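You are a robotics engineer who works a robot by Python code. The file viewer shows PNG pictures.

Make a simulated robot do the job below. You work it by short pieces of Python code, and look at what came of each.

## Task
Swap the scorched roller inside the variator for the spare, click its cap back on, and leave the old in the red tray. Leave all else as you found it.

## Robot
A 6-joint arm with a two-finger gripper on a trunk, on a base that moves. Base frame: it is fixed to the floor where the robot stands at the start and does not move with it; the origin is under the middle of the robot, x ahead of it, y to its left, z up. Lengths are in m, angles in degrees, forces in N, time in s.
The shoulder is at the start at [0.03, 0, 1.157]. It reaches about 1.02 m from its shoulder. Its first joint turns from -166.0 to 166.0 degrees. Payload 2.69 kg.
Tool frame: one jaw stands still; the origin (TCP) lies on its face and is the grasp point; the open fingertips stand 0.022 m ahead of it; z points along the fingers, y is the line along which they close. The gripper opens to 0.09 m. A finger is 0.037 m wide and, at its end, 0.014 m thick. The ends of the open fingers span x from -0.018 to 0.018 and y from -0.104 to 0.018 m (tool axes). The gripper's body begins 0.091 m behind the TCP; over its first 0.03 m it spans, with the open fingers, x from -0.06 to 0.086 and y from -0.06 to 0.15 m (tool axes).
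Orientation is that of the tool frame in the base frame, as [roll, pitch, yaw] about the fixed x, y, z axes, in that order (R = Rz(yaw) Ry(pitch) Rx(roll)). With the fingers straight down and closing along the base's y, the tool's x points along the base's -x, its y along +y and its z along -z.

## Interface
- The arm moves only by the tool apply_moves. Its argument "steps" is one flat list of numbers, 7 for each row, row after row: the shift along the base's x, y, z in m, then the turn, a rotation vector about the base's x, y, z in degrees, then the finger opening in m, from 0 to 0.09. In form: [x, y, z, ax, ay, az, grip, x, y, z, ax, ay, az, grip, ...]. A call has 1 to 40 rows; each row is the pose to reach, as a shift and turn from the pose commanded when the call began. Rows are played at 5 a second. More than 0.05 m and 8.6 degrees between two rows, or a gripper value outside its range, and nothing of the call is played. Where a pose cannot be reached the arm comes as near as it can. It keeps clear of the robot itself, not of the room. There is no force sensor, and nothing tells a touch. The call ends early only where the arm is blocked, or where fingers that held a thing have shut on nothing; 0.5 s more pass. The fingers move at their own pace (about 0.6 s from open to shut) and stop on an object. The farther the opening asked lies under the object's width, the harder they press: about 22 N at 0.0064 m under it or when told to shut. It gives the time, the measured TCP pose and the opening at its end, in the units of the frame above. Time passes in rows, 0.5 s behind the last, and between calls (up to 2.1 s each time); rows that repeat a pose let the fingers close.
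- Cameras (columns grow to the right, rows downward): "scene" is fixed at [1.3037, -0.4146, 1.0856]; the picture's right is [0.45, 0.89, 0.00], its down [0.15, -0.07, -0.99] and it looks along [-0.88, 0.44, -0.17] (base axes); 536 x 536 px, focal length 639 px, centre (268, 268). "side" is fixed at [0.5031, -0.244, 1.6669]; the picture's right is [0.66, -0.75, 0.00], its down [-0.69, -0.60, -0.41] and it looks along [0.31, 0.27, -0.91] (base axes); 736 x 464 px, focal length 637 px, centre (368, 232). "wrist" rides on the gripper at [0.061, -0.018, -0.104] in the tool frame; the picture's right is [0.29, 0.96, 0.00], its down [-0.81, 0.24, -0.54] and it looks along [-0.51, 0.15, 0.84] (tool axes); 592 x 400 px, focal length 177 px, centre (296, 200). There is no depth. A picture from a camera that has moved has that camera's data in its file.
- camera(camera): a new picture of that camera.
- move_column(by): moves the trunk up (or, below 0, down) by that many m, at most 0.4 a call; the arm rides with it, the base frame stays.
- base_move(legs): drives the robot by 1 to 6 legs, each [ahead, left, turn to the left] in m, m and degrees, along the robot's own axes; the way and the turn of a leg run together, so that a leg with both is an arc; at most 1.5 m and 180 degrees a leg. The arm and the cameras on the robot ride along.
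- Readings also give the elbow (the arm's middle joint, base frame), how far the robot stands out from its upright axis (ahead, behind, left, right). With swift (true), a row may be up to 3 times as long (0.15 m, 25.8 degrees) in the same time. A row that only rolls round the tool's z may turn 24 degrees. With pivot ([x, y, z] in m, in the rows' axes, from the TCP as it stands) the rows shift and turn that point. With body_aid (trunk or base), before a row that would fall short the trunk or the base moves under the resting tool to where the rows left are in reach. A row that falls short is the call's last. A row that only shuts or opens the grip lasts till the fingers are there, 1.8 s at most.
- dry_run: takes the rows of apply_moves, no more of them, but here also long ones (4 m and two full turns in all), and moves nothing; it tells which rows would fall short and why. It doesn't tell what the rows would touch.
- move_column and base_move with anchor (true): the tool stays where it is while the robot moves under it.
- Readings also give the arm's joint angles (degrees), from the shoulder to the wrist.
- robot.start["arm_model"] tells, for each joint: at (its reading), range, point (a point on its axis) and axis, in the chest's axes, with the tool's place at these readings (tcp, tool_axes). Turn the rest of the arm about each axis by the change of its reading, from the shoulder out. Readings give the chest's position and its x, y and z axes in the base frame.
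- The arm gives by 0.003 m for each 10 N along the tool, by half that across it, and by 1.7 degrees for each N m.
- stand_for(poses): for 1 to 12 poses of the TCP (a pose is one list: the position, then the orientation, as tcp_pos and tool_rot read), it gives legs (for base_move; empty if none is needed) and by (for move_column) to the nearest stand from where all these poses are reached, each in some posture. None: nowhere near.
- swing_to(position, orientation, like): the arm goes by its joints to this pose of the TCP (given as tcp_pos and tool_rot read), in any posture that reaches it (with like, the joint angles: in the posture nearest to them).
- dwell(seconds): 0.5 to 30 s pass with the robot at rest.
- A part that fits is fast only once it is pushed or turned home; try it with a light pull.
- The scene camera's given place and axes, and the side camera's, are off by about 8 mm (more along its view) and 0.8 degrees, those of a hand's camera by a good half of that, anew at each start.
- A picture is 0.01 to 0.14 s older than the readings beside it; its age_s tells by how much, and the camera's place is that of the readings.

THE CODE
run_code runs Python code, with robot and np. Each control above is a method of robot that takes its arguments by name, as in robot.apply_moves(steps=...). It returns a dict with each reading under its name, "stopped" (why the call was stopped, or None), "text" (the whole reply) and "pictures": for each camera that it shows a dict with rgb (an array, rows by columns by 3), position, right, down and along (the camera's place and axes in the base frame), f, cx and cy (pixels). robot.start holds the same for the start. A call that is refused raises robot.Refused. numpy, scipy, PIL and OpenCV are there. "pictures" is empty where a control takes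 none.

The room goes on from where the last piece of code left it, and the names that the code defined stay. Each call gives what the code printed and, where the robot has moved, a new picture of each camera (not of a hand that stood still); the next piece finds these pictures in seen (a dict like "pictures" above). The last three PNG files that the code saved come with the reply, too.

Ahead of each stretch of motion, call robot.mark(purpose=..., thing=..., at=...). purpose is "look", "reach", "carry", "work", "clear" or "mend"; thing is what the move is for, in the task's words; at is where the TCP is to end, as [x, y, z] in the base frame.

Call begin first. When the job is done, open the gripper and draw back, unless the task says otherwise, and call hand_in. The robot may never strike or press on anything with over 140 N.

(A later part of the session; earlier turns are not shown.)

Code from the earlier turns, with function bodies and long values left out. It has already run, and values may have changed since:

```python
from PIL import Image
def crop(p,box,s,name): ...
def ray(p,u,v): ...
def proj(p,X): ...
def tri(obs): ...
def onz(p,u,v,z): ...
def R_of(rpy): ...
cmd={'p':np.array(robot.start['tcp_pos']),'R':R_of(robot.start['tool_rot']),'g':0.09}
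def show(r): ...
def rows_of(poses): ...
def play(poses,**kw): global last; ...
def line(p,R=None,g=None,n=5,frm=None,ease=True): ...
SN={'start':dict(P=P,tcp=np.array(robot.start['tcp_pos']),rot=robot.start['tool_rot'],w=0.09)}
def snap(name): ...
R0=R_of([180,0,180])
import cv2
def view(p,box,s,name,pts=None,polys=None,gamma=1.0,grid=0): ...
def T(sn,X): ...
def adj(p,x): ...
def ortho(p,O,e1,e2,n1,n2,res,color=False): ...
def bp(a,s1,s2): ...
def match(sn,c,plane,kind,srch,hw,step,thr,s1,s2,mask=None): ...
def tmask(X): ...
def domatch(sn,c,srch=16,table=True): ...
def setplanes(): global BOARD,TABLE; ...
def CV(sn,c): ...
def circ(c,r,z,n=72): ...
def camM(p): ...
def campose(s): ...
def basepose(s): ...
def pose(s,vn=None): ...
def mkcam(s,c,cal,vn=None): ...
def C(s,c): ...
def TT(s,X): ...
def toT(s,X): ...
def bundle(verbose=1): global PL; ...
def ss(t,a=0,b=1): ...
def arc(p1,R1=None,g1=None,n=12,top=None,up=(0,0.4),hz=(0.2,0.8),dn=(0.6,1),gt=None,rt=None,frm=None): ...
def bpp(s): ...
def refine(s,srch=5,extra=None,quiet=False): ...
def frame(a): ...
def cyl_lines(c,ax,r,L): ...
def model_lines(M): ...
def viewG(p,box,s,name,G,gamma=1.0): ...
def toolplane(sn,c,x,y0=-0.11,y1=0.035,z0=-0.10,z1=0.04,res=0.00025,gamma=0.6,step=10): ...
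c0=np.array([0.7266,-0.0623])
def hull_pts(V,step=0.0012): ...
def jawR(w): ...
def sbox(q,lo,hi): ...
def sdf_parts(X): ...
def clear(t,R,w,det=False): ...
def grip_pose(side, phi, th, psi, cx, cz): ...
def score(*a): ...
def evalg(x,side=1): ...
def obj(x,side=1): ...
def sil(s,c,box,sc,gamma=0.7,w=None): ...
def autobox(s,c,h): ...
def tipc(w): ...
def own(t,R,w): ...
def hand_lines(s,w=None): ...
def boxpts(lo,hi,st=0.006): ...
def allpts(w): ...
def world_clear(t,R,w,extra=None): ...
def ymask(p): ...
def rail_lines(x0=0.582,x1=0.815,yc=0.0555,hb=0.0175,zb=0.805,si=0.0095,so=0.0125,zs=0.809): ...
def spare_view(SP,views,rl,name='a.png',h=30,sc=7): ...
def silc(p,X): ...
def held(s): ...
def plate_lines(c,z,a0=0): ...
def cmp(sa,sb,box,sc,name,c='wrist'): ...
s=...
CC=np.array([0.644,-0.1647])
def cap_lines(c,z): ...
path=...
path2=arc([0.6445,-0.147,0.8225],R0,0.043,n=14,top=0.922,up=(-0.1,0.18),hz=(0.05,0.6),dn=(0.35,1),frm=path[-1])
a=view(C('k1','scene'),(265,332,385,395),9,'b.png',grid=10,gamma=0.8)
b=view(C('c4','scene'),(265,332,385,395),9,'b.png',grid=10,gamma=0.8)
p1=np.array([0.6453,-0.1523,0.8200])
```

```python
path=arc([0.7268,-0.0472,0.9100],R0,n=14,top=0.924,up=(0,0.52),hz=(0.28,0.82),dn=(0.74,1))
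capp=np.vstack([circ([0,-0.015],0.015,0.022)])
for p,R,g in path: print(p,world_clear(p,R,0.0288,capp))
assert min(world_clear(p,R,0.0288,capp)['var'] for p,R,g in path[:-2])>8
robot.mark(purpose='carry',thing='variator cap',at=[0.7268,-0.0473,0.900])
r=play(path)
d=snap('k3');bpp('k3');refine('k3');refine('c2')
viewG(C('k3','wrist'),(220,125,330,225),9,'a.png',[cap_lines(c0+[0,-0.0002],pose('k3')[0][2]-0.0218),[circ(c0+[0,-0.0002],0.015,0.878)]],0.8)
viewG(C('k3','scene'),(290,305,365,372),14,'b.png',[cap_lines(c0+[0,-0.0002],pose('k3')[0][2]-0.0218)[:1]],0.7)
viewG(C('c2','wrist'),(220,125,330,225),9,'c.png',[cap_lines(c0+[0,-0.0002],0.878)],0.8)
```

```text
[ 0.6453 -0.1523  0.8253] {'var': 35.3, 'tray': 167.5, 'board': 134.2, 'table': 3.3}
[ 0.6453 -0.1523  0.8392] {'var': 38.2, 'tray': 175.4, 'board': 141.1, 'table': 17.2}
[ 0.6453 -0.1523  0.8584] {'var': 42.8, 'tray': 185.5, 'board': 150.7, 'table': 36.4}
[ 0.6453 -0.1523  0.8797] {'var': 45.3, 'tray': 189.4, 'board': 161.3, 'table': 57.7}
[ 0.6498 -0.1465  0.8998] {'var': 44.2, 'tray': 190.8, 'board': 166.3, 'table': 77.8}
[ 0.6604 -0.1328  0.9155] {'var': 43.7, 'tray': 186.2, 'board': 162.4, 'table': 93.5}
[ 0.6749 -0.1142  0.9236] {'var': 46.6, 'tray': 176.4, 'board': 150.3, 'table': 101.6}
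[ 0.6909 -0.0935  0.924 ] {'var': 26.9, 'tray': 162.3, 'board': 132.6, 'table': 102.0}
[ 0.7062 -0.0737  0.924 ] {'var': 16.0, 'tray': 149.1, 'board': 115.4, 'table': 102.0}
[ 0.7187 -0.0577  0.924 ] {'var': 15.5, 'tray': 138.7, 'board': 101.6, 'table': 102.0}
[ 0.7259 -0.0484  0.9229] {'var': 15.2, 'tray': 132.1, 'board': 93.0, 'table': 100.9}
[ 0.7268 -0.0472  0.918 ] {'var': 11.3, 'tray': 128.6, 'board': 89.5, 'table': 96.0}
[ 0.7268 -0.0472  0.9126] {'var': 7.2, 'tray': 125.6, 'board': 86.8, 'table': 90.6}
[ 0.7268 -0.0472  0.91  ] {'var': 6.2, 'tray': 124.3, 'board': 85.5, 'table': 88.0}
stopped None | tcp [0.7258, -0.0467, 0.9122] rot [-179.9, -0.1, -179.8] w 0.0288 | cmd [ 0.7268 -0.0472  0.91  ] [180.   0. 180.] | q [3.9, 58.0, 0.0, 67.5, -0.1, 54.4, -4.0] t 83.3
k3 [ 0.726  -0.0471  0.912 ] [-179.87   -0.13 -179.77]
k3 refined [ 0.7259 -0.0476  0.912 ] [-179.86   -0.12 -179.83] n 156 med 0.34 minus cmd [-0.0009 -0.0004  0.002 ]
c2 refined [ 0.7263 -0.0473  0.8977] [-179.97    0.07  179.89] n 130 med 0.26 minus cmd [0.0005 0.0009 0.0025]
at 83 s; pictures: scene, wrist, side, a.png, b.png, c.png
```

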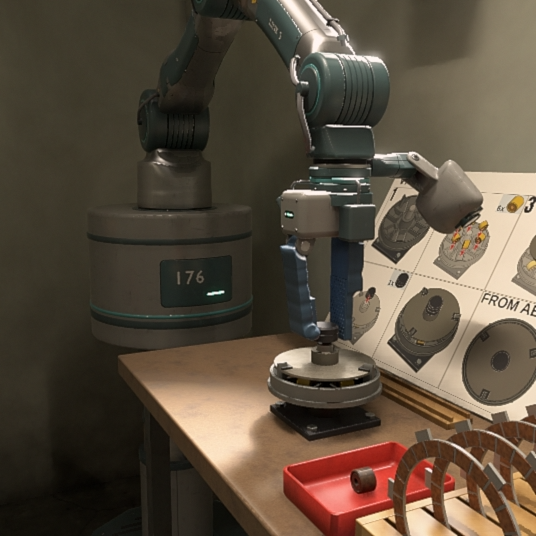

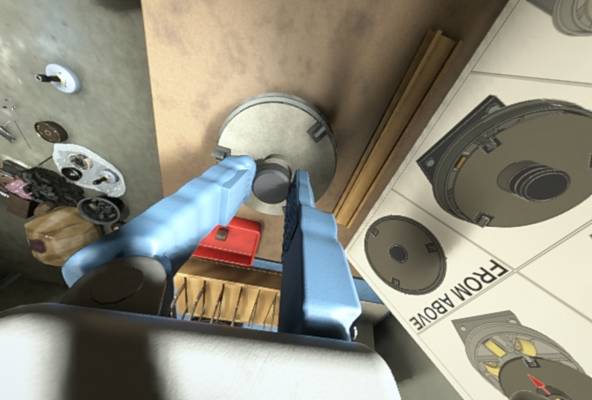

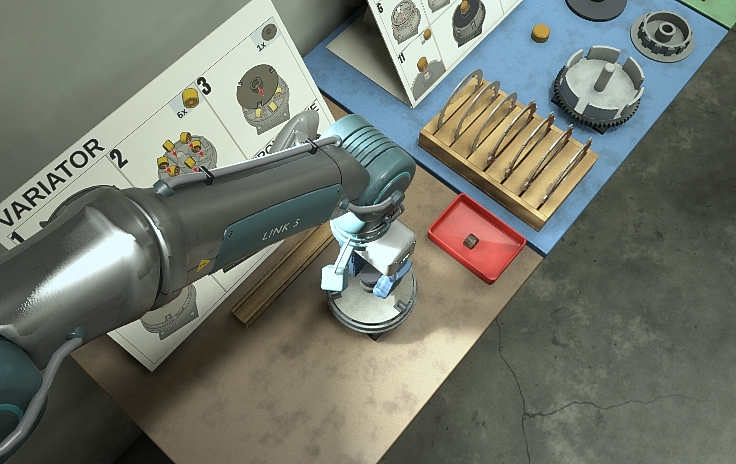

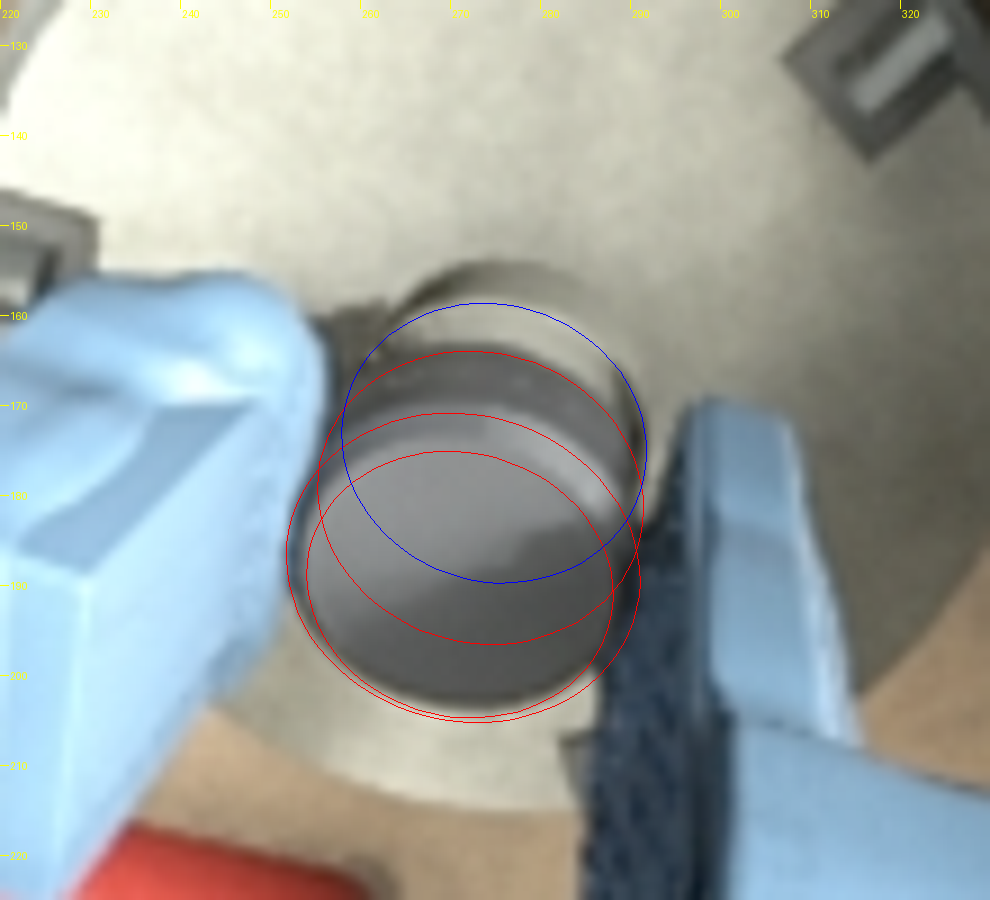

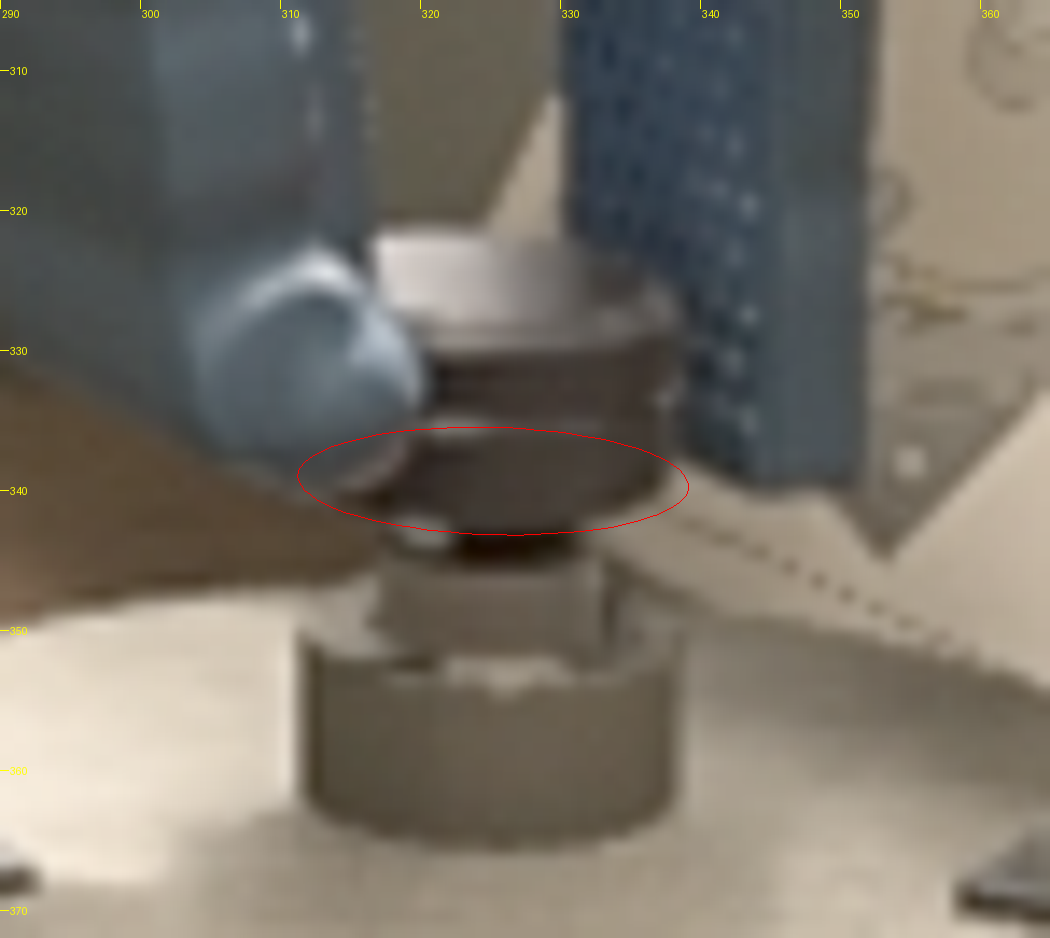

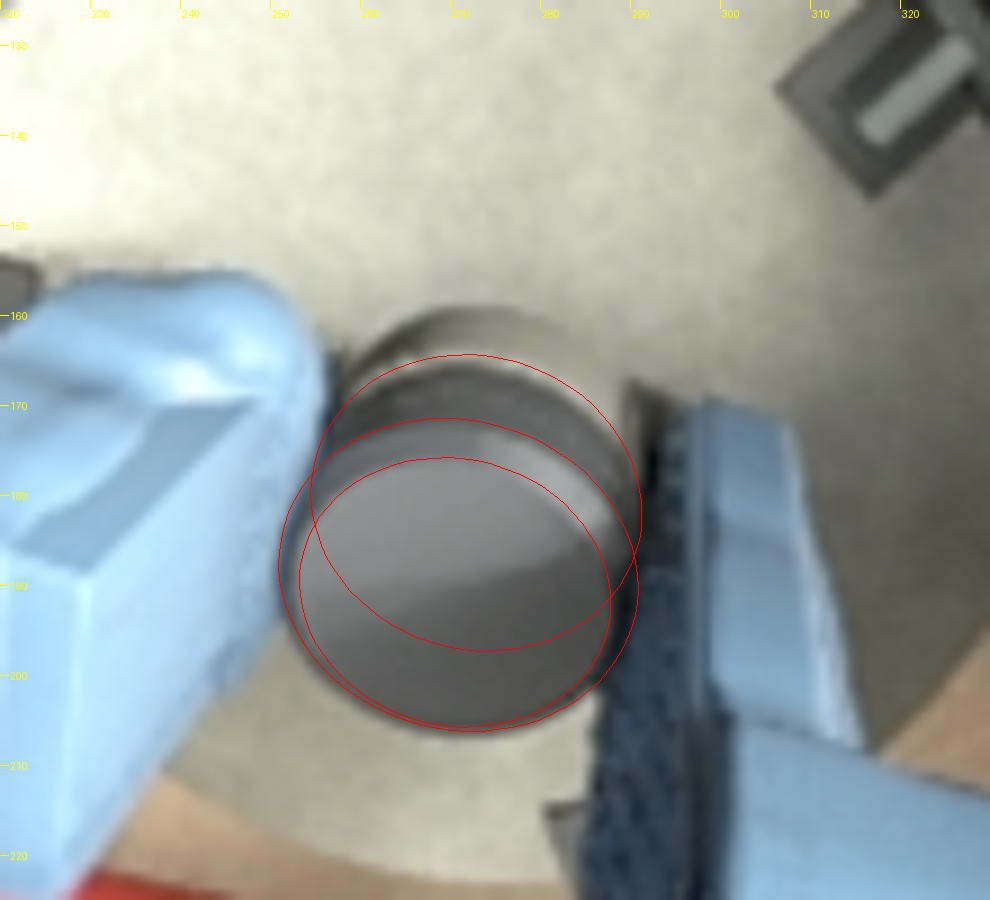

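```python
r=play(arc([0.7279,-0.0470,0.8980],n=6,hz=(0,0.3),dn=(0.05,1)))
d=snap('k4');bpp('k4');refine('k4')
viewG(C('k4','wrist'),(220,125,330,225),9,'a.png',[cap_lines(c0+[0,-0.0002],0.878)],0.8)
a=view(C('k4','scene'),(295,320,360,370),10,'b.png',grid=10,gamma=0.7);b=view(C('c2','scene'),(295,320,360,370),10,'b.png',grid=10,gamma=0.7)
Image.fromarray(np.hstack([np.array(a),np.array(b)])).save('b.png')
```

```text
stopped None | tcp [0.7287, -0.0478, 0.9014] rot [-179.8, 0.0, -179.9] w 0.0288 | cmd [ 0.7279 -0.047   0.898 ] [180.   0. 180.] | q [3.8, 59.2, 0.0, 66.7, -0.2, 53.9, -3.8] t 84.6
k4 [ 0.7286 -0.0476  0.902 ] [-179.84   -0.03 -179.91]
k4 refined [ 0.7277 -0.0473  0.9016] [-179.83   -0.06 -179.89] n 138 med 0.26 minus cmd [-0.0002 -0.0003  0.0036]
at 85 s; pictures: scene, wrist, side, a.png, b.png
```

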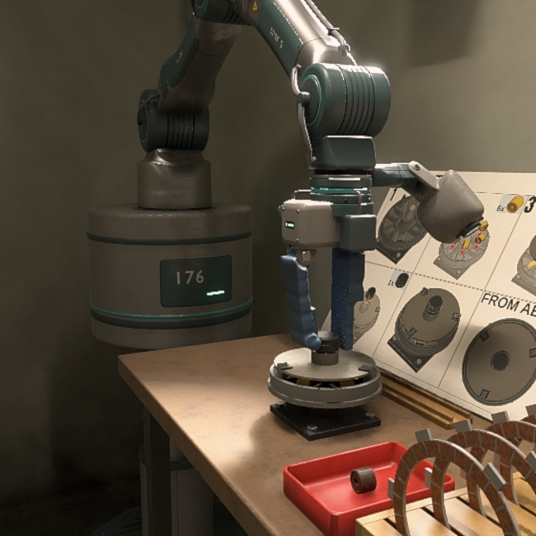

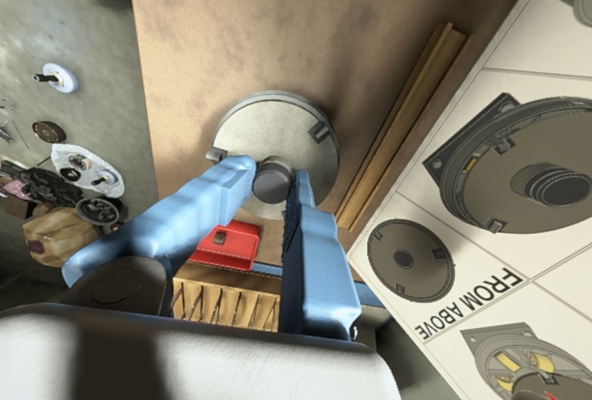

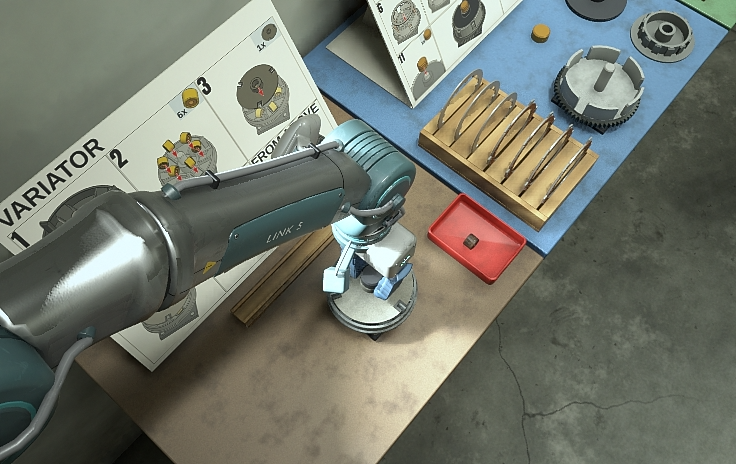

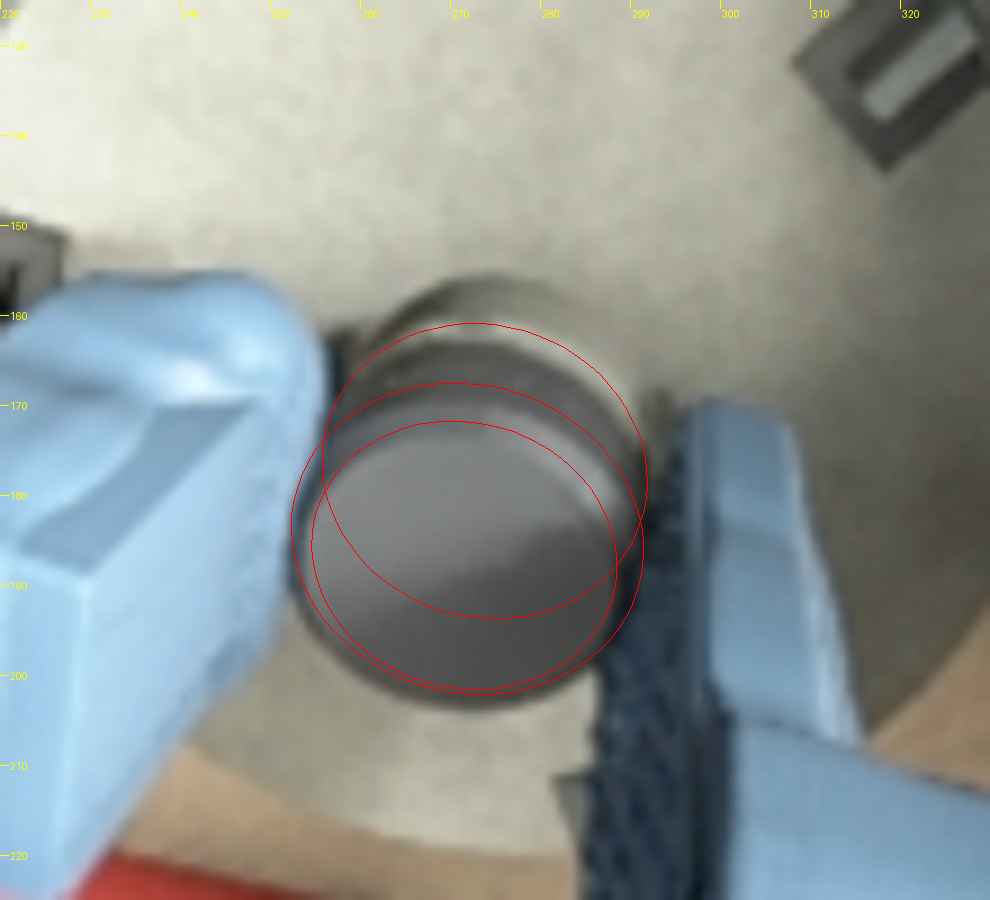

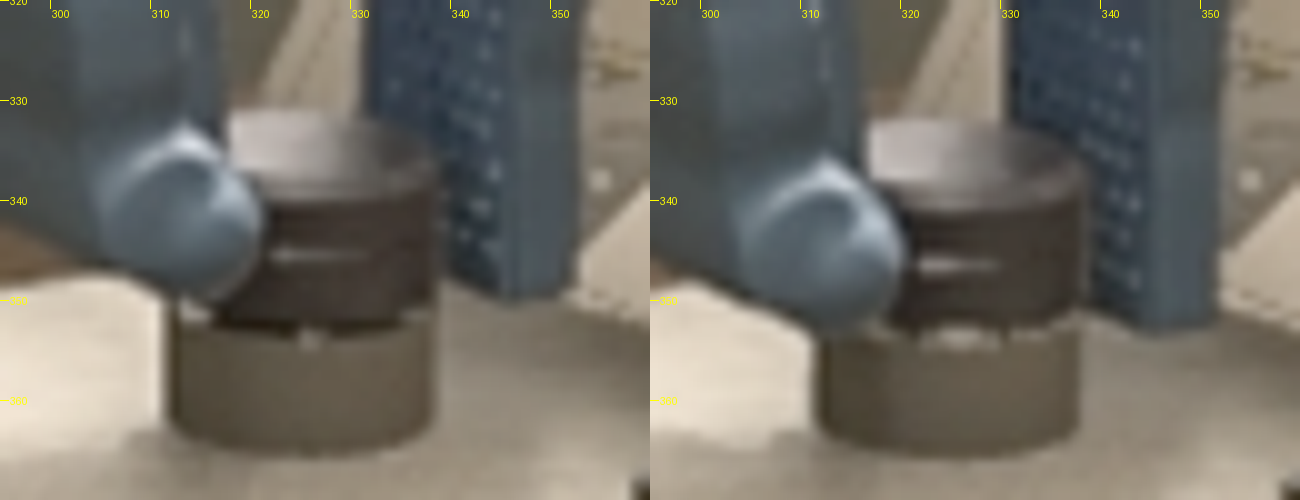

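```python
robot.mark(purpose='work',thing='variator cap (press home)',at=[0.7273,-0.0473,0.900])
p1=np.array([0.7275,-0.0471,0.8905])
r=play(line(p1,n=5)+[(p1,R0,0.02)])
d=snap('k5');bpp('k5');refine('k5')
cmp('k4','k5',(220,125,330,225),9,'a.png')
def side_by(ss_,name='b.png'):
    Image.fromarray(np.hstack([np.array(view(C(s,'scene'),(300,320,355,370),9,name,grid=10,gamma=0.7)) for s in ss_])).save(name)
side_by(['k4','k5','c2'])
```

```text
stopped None | tcp [0.7273, -0.0484, 0.9003] rot [-179.9, 0.0, -180.0] w 0.0288 | cmd [ 0.7275 -0.0471  0.8905] [180.   0. 180.] | q [3.8, 59.7, 0.0, 66.2, -0.1, 54.0, -3.8] t 85.9
k5 [ 0.7275 -0.0477  0.9003] [-179.86   -0.02 -179.98]
k5 refined [ 0.7272 -0.0473  0.9004] [-179.88    0.    179.99] n 135 med 0.31 minus cmd [-0.0003 -0.0002  0.0099]
at 86 s; pictures: scene, wrist, side, a.png, b.png
```

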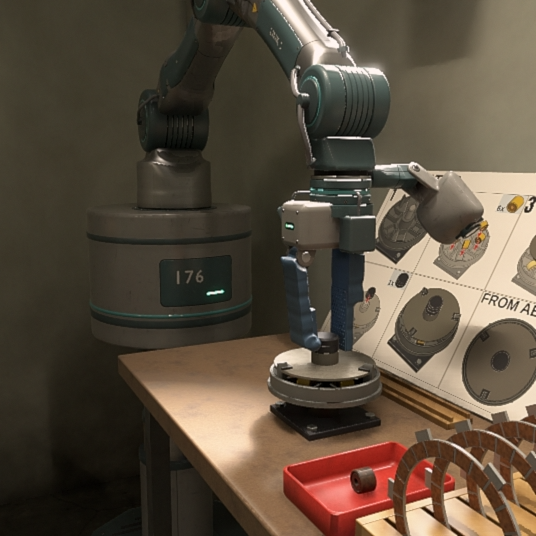

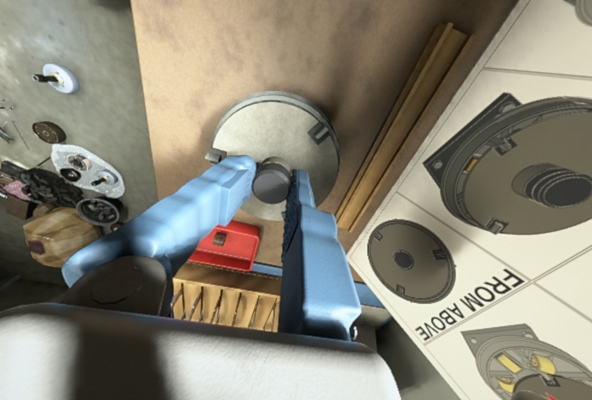

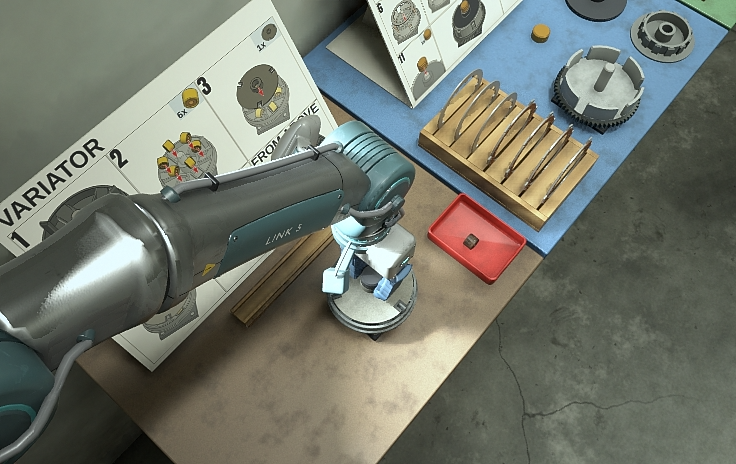

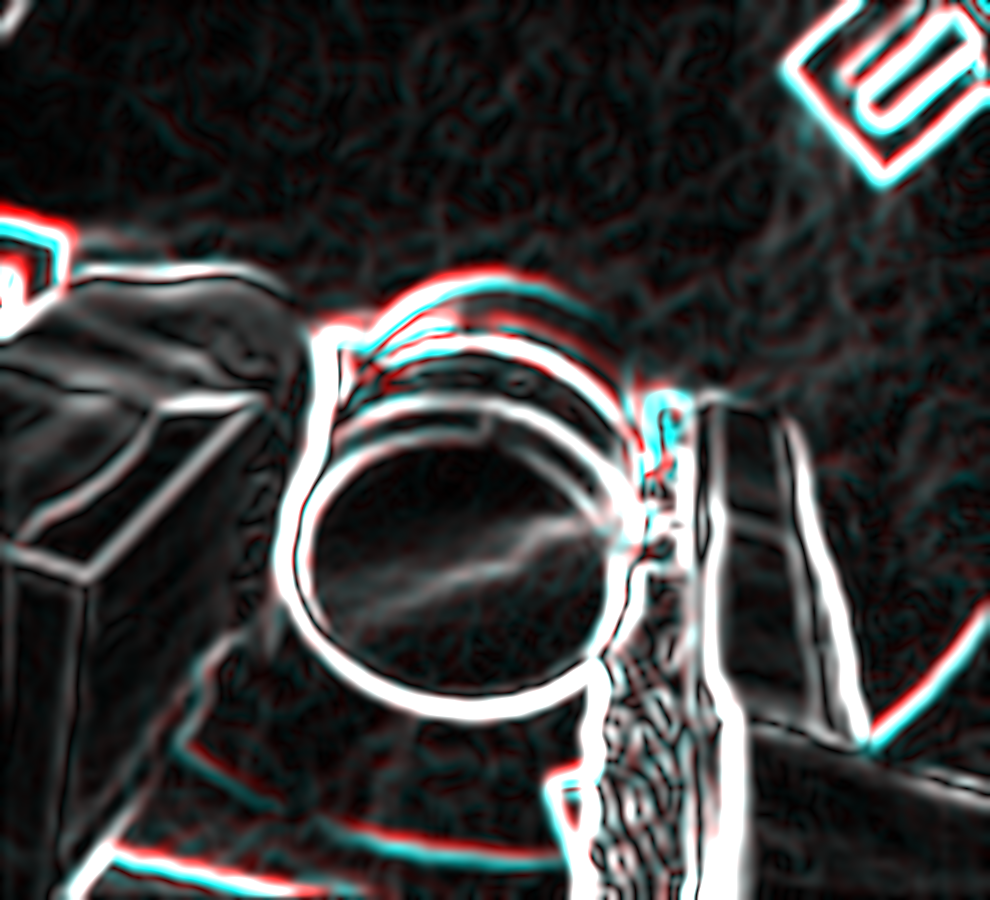

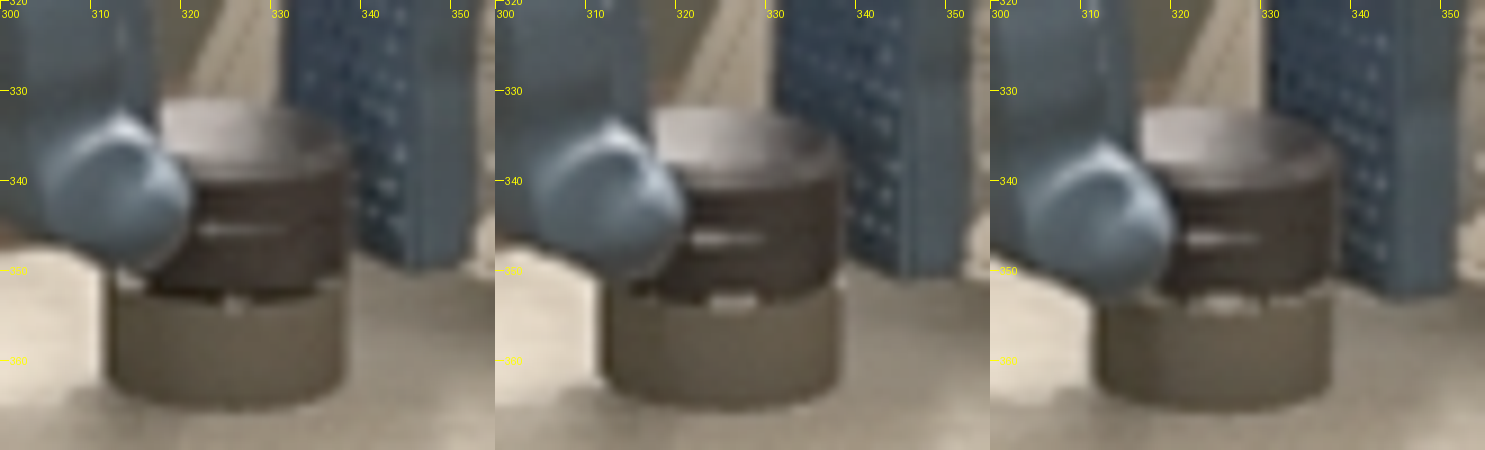

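```python
robot.mark(purpose='work',thing='variator cap (light pull to check)',at=[0.7273,-0.0473,0.9005])
p1=np.array([0.7275,-0.0471,0.9003])
r=play(line(p1,n=5))
d=snap('k6');bpp('k6');refine('k6')
side_by(['k5','k6','c2'])
def ridge(s):
    g=SN[s]['P']['scene']['rgb'][343:350,322:329].astype(float).mean((1,2));g=np.clip(g-np.median(g),0,None)**2;return round(343.5+(g*np.arange(7)).sum()/g.sum(),2)
print({s:ridge(s) for s in('start','c2','k4','k5','k6')})
```

```text
stopped None | tcp [0.7274, -0.0485, 0.9003] rot [180.0, -0.1, -180.0] w 0.0288 | cmd [ 0.7275 -0.0471  0.9003] [180.   0. 180.] | q [3.9, 59.2, 0.0, 66.8, 0.0, 53.8, -3.9] t 87.1
k6 [ 0.7276 -0.0474  0.9   ] [-179.97   -0.13 -179.98]
k6 refined [ 0.7272 -0.0473  0.9004] [-179.97   -0.15 -179.99] n 136 med 0.35 minus cmd [-0.0003 -0.0002  0.0001]
{'start': np.float64(346.51), 'c2': np.float64(346.5), 'k4': np.float64(345.51), 'k5': np.float64(346.51), 'k6': np.float64(346.51)}
at 87 s; pictures: scene, wrist, side, b.png
```

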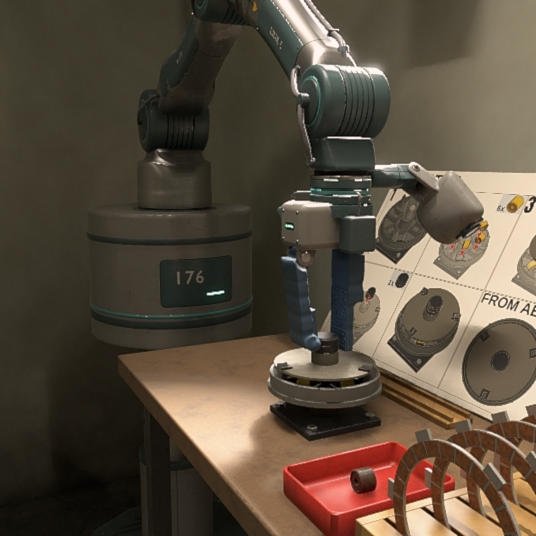

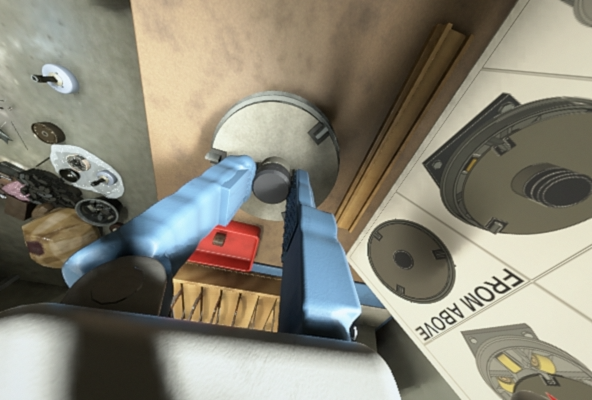

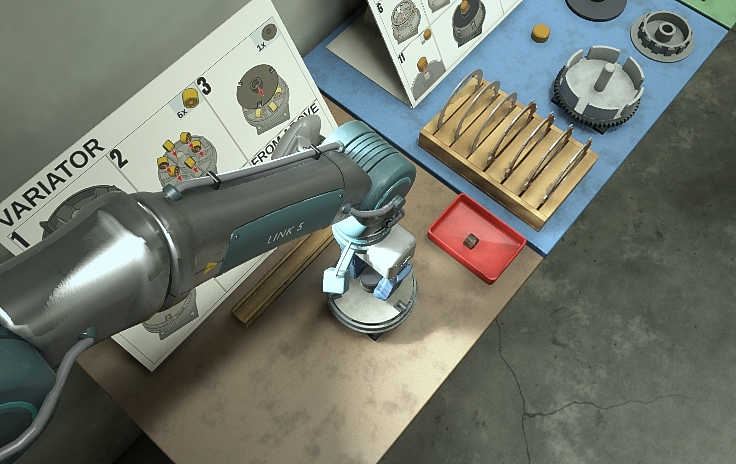

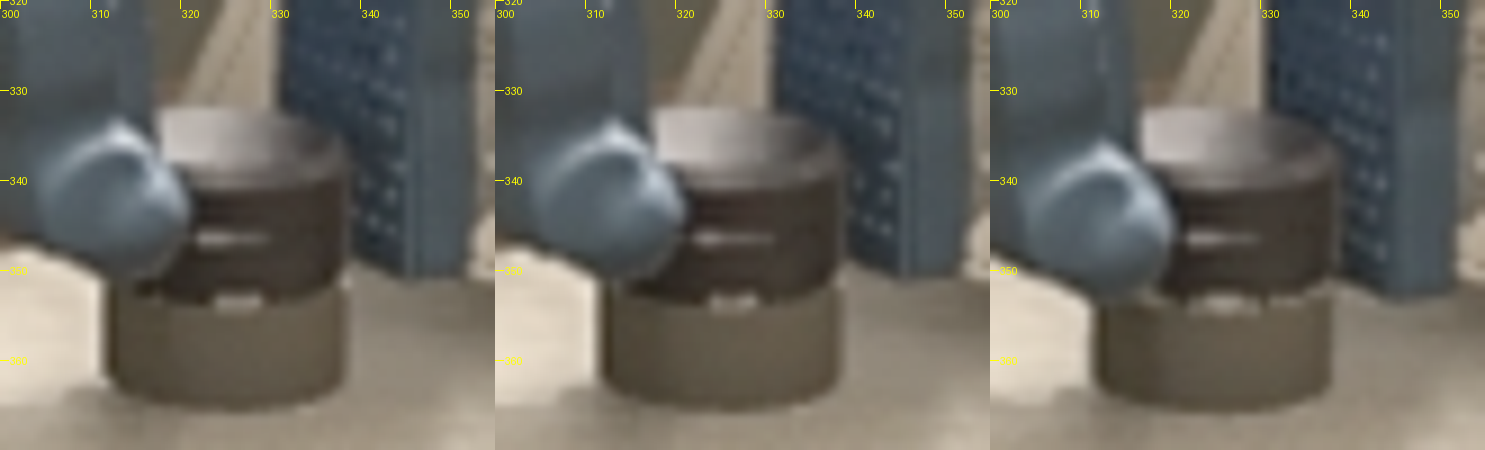

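```python
p1=np.array([0.7275,-0.0471,0.8993])
path=[(p1,R0,0.045),(p1+[0,0.001,0],R0,0.045),(p1+[0,0.003,0.003],R0,0.045),(p1+[0,0.004,0.013],R0,0.047),(p1+[0,0.004,0.03],R0,0.052)]
path+=arc([0.56,-0.07,0.985],R0,0.09,n=10,top=0.985,up=(-0.15,0.8),hz=(0,1),gt=(0,0.8),frm=path[-1])
for q in path[4:]: print(q[0],world_clear(*q))
robot.mark(purpose='clear',thing='variator cap',at=[0.56,-0.07,0.985])
r=play(path)
d=snap('end')
a=view(C('end','scene'),(262,322,388,410),8,'a.png',grid=10,gamma=0.8);b=view(C('start','scene'),(262,322,388,410),8,'a.png',grid=10,gamma=0.8)
Image.fromarray(np.vstack([np.array(a),np.array(b)])).save('a.png')
cmp('start','end',(0,0,736,464),2,'b.png','side')
cmp('start','end',(295,322,355,372),16,'c.png','scene')
def g_(s): return bp(np.log(cv2.cvtColor(SN[s]['P']['scene']['rgb'],cv2.COLOR_RGB2GRAY).astype(np.float32)+5),0.6,3)[328:351,308:342].copy()
print(cv2.findTransformECC(g_('start'),g_('end'),np.eye(2,3,dtype=np.float32),cv2.MOTION_TRANSLATION,(3,100,1e-6),None,1))
```

```text
[ 0.7275 -0.0431  0.9293] {'var': 23.7, 'tray': 136.1, 'board': 91.6, 'table': 107.8}
[ 0.7228 -0.0439  0.9388] {'var': 32.3, 'tray': 145.6, 'board': 97.0, 'table': 117.3}
[ 0.7101 -0.0459  0.9464] {'var': 39.2, 'tray': 159.9, 'board': 102.6, 'table': 124.9}
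[ 0.6913 -0.0489  0.955 ] {'var': 49.4, 'tray': 179.6, 'board': 109.4, 'table': 133.5}
[ 0.6685 -0.0526  0.9637] {'var': 65.9, 'tray': 202.8, 'board': 117.0, 'table': 142.2}
[ 0.6438 -0.0566  0.9718] {'var': 82.0, 'tray': 227.7, 'board': 124.5, 'table': 150.3}
[ 0.619  -0.0605  0.9786] {'var': 97.2, 'tray': 252.2, 'board': 131.4, 'table': 157.1}
[ 0.5962 -0.0642  0.9833] {'var': 113.4, 'tray': 274.1, 'board': 136.8, 'table': 161.8}
[ 0.5774 -0.0672  0.985 ] {'var': 126.8, 'tray': 291.2, 'board': 140.3, 'table': 163.5}
[ 0.5647 -0.0692  0.985 ] {'var': 136.0, 'tray': 302.5, 'board': 142.1, 'table': 163.5}
[ 0.56  -0.07   0.985] {'var': 139.5, 'tray': 306.6, 'board': 142.7, 'table': 163.5}
stopped None | tcp [0.5602, -0.071, 0.9845] rot [179.7, 0.0, -179.9] w 0.088 | cmd [ 0.56  -0.07   0.985] [180.   0. 180.] | q [7.7, 32.4, 0.0, 105.5, 0.4, 42.0, -8.1] t 90.6
(0.9693854831610945, array([[ 1.    ,  0.    , -0.0955],
       [ 0.    ,  1.    ,  0.0797]], dtype=float32))
at 91 s; pictures: scene, wrist, side, a.png, b.png, c.png
```

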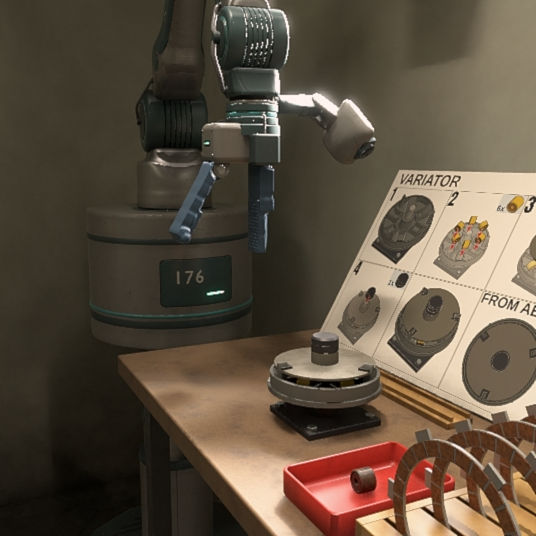

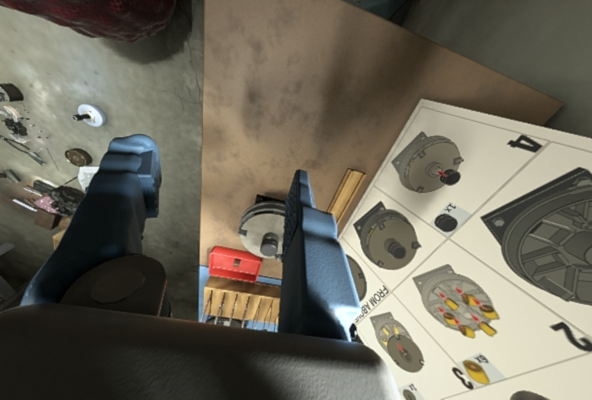

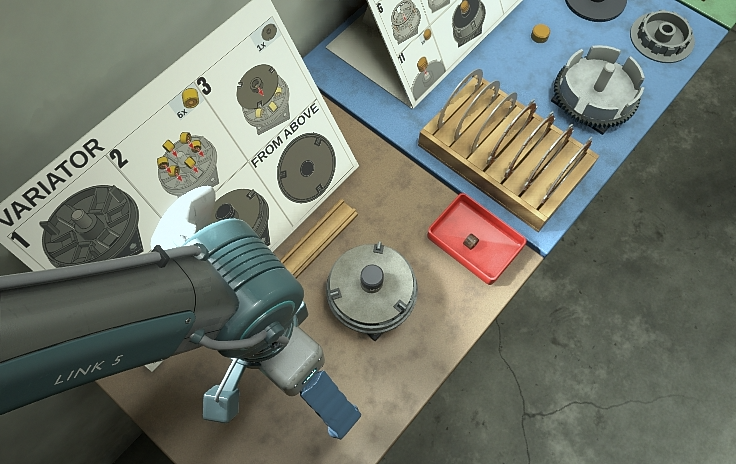

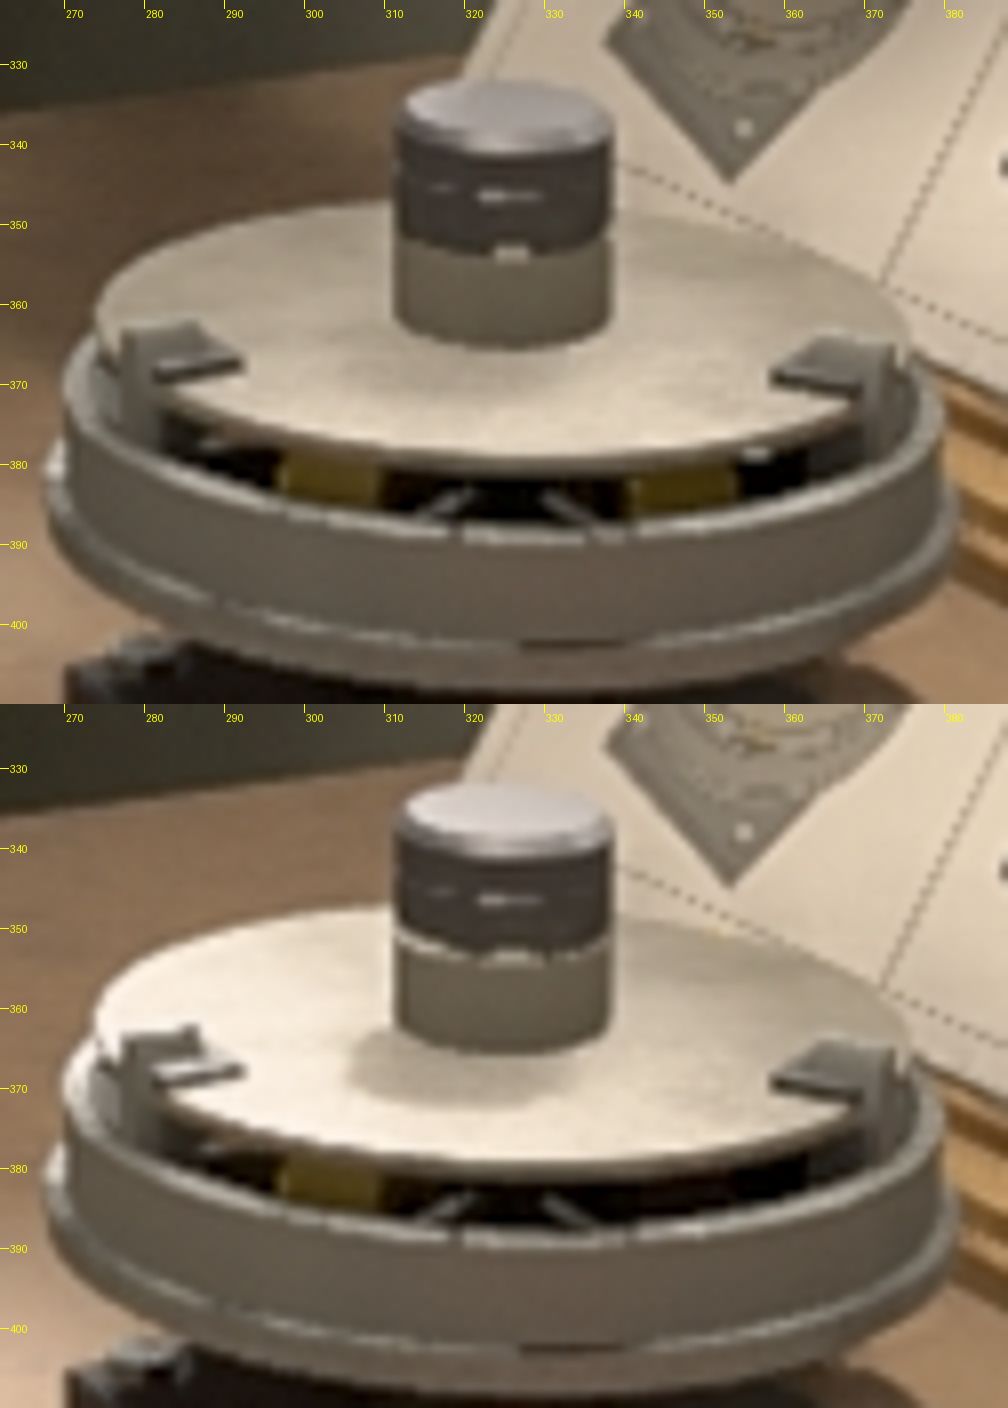

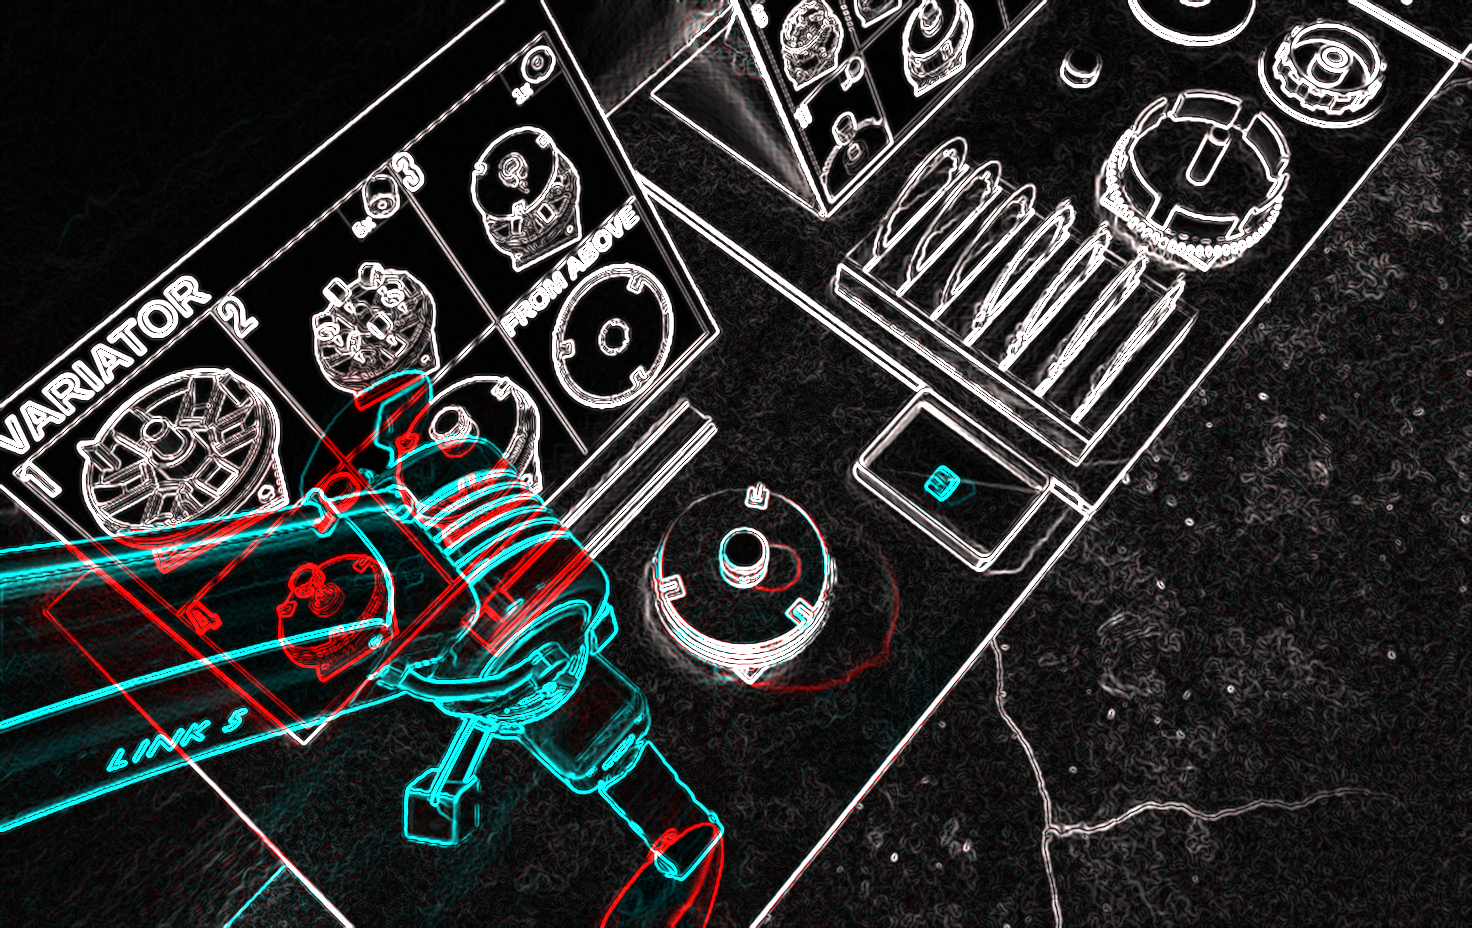

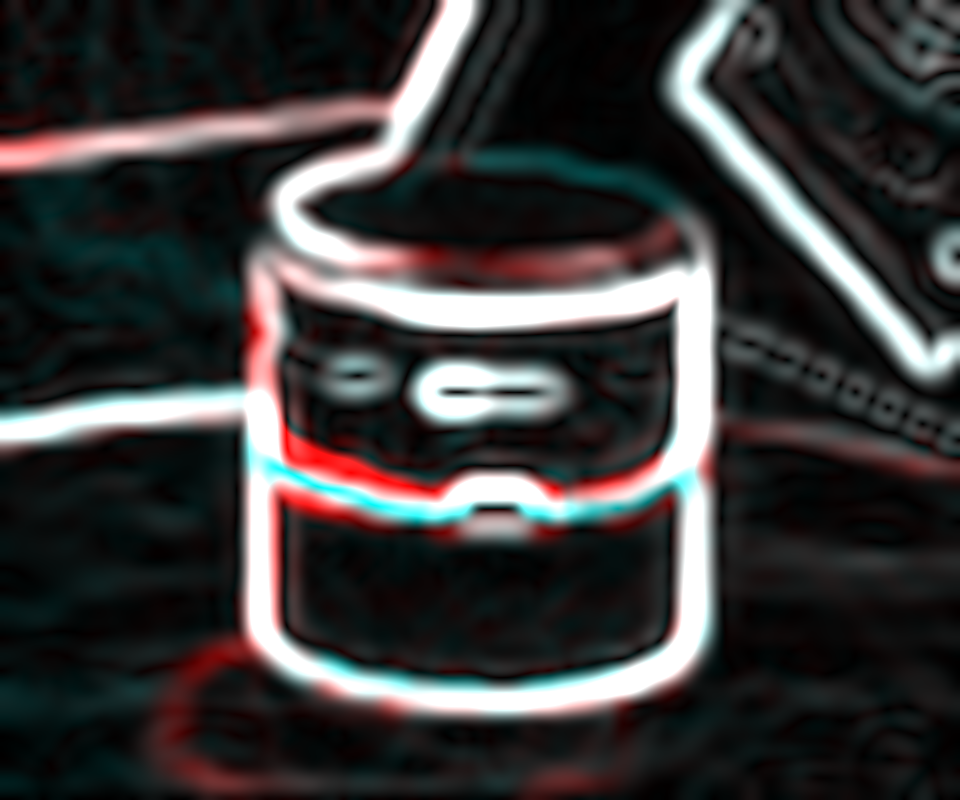

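Request:
hand_in()

```text
Handed in.
```

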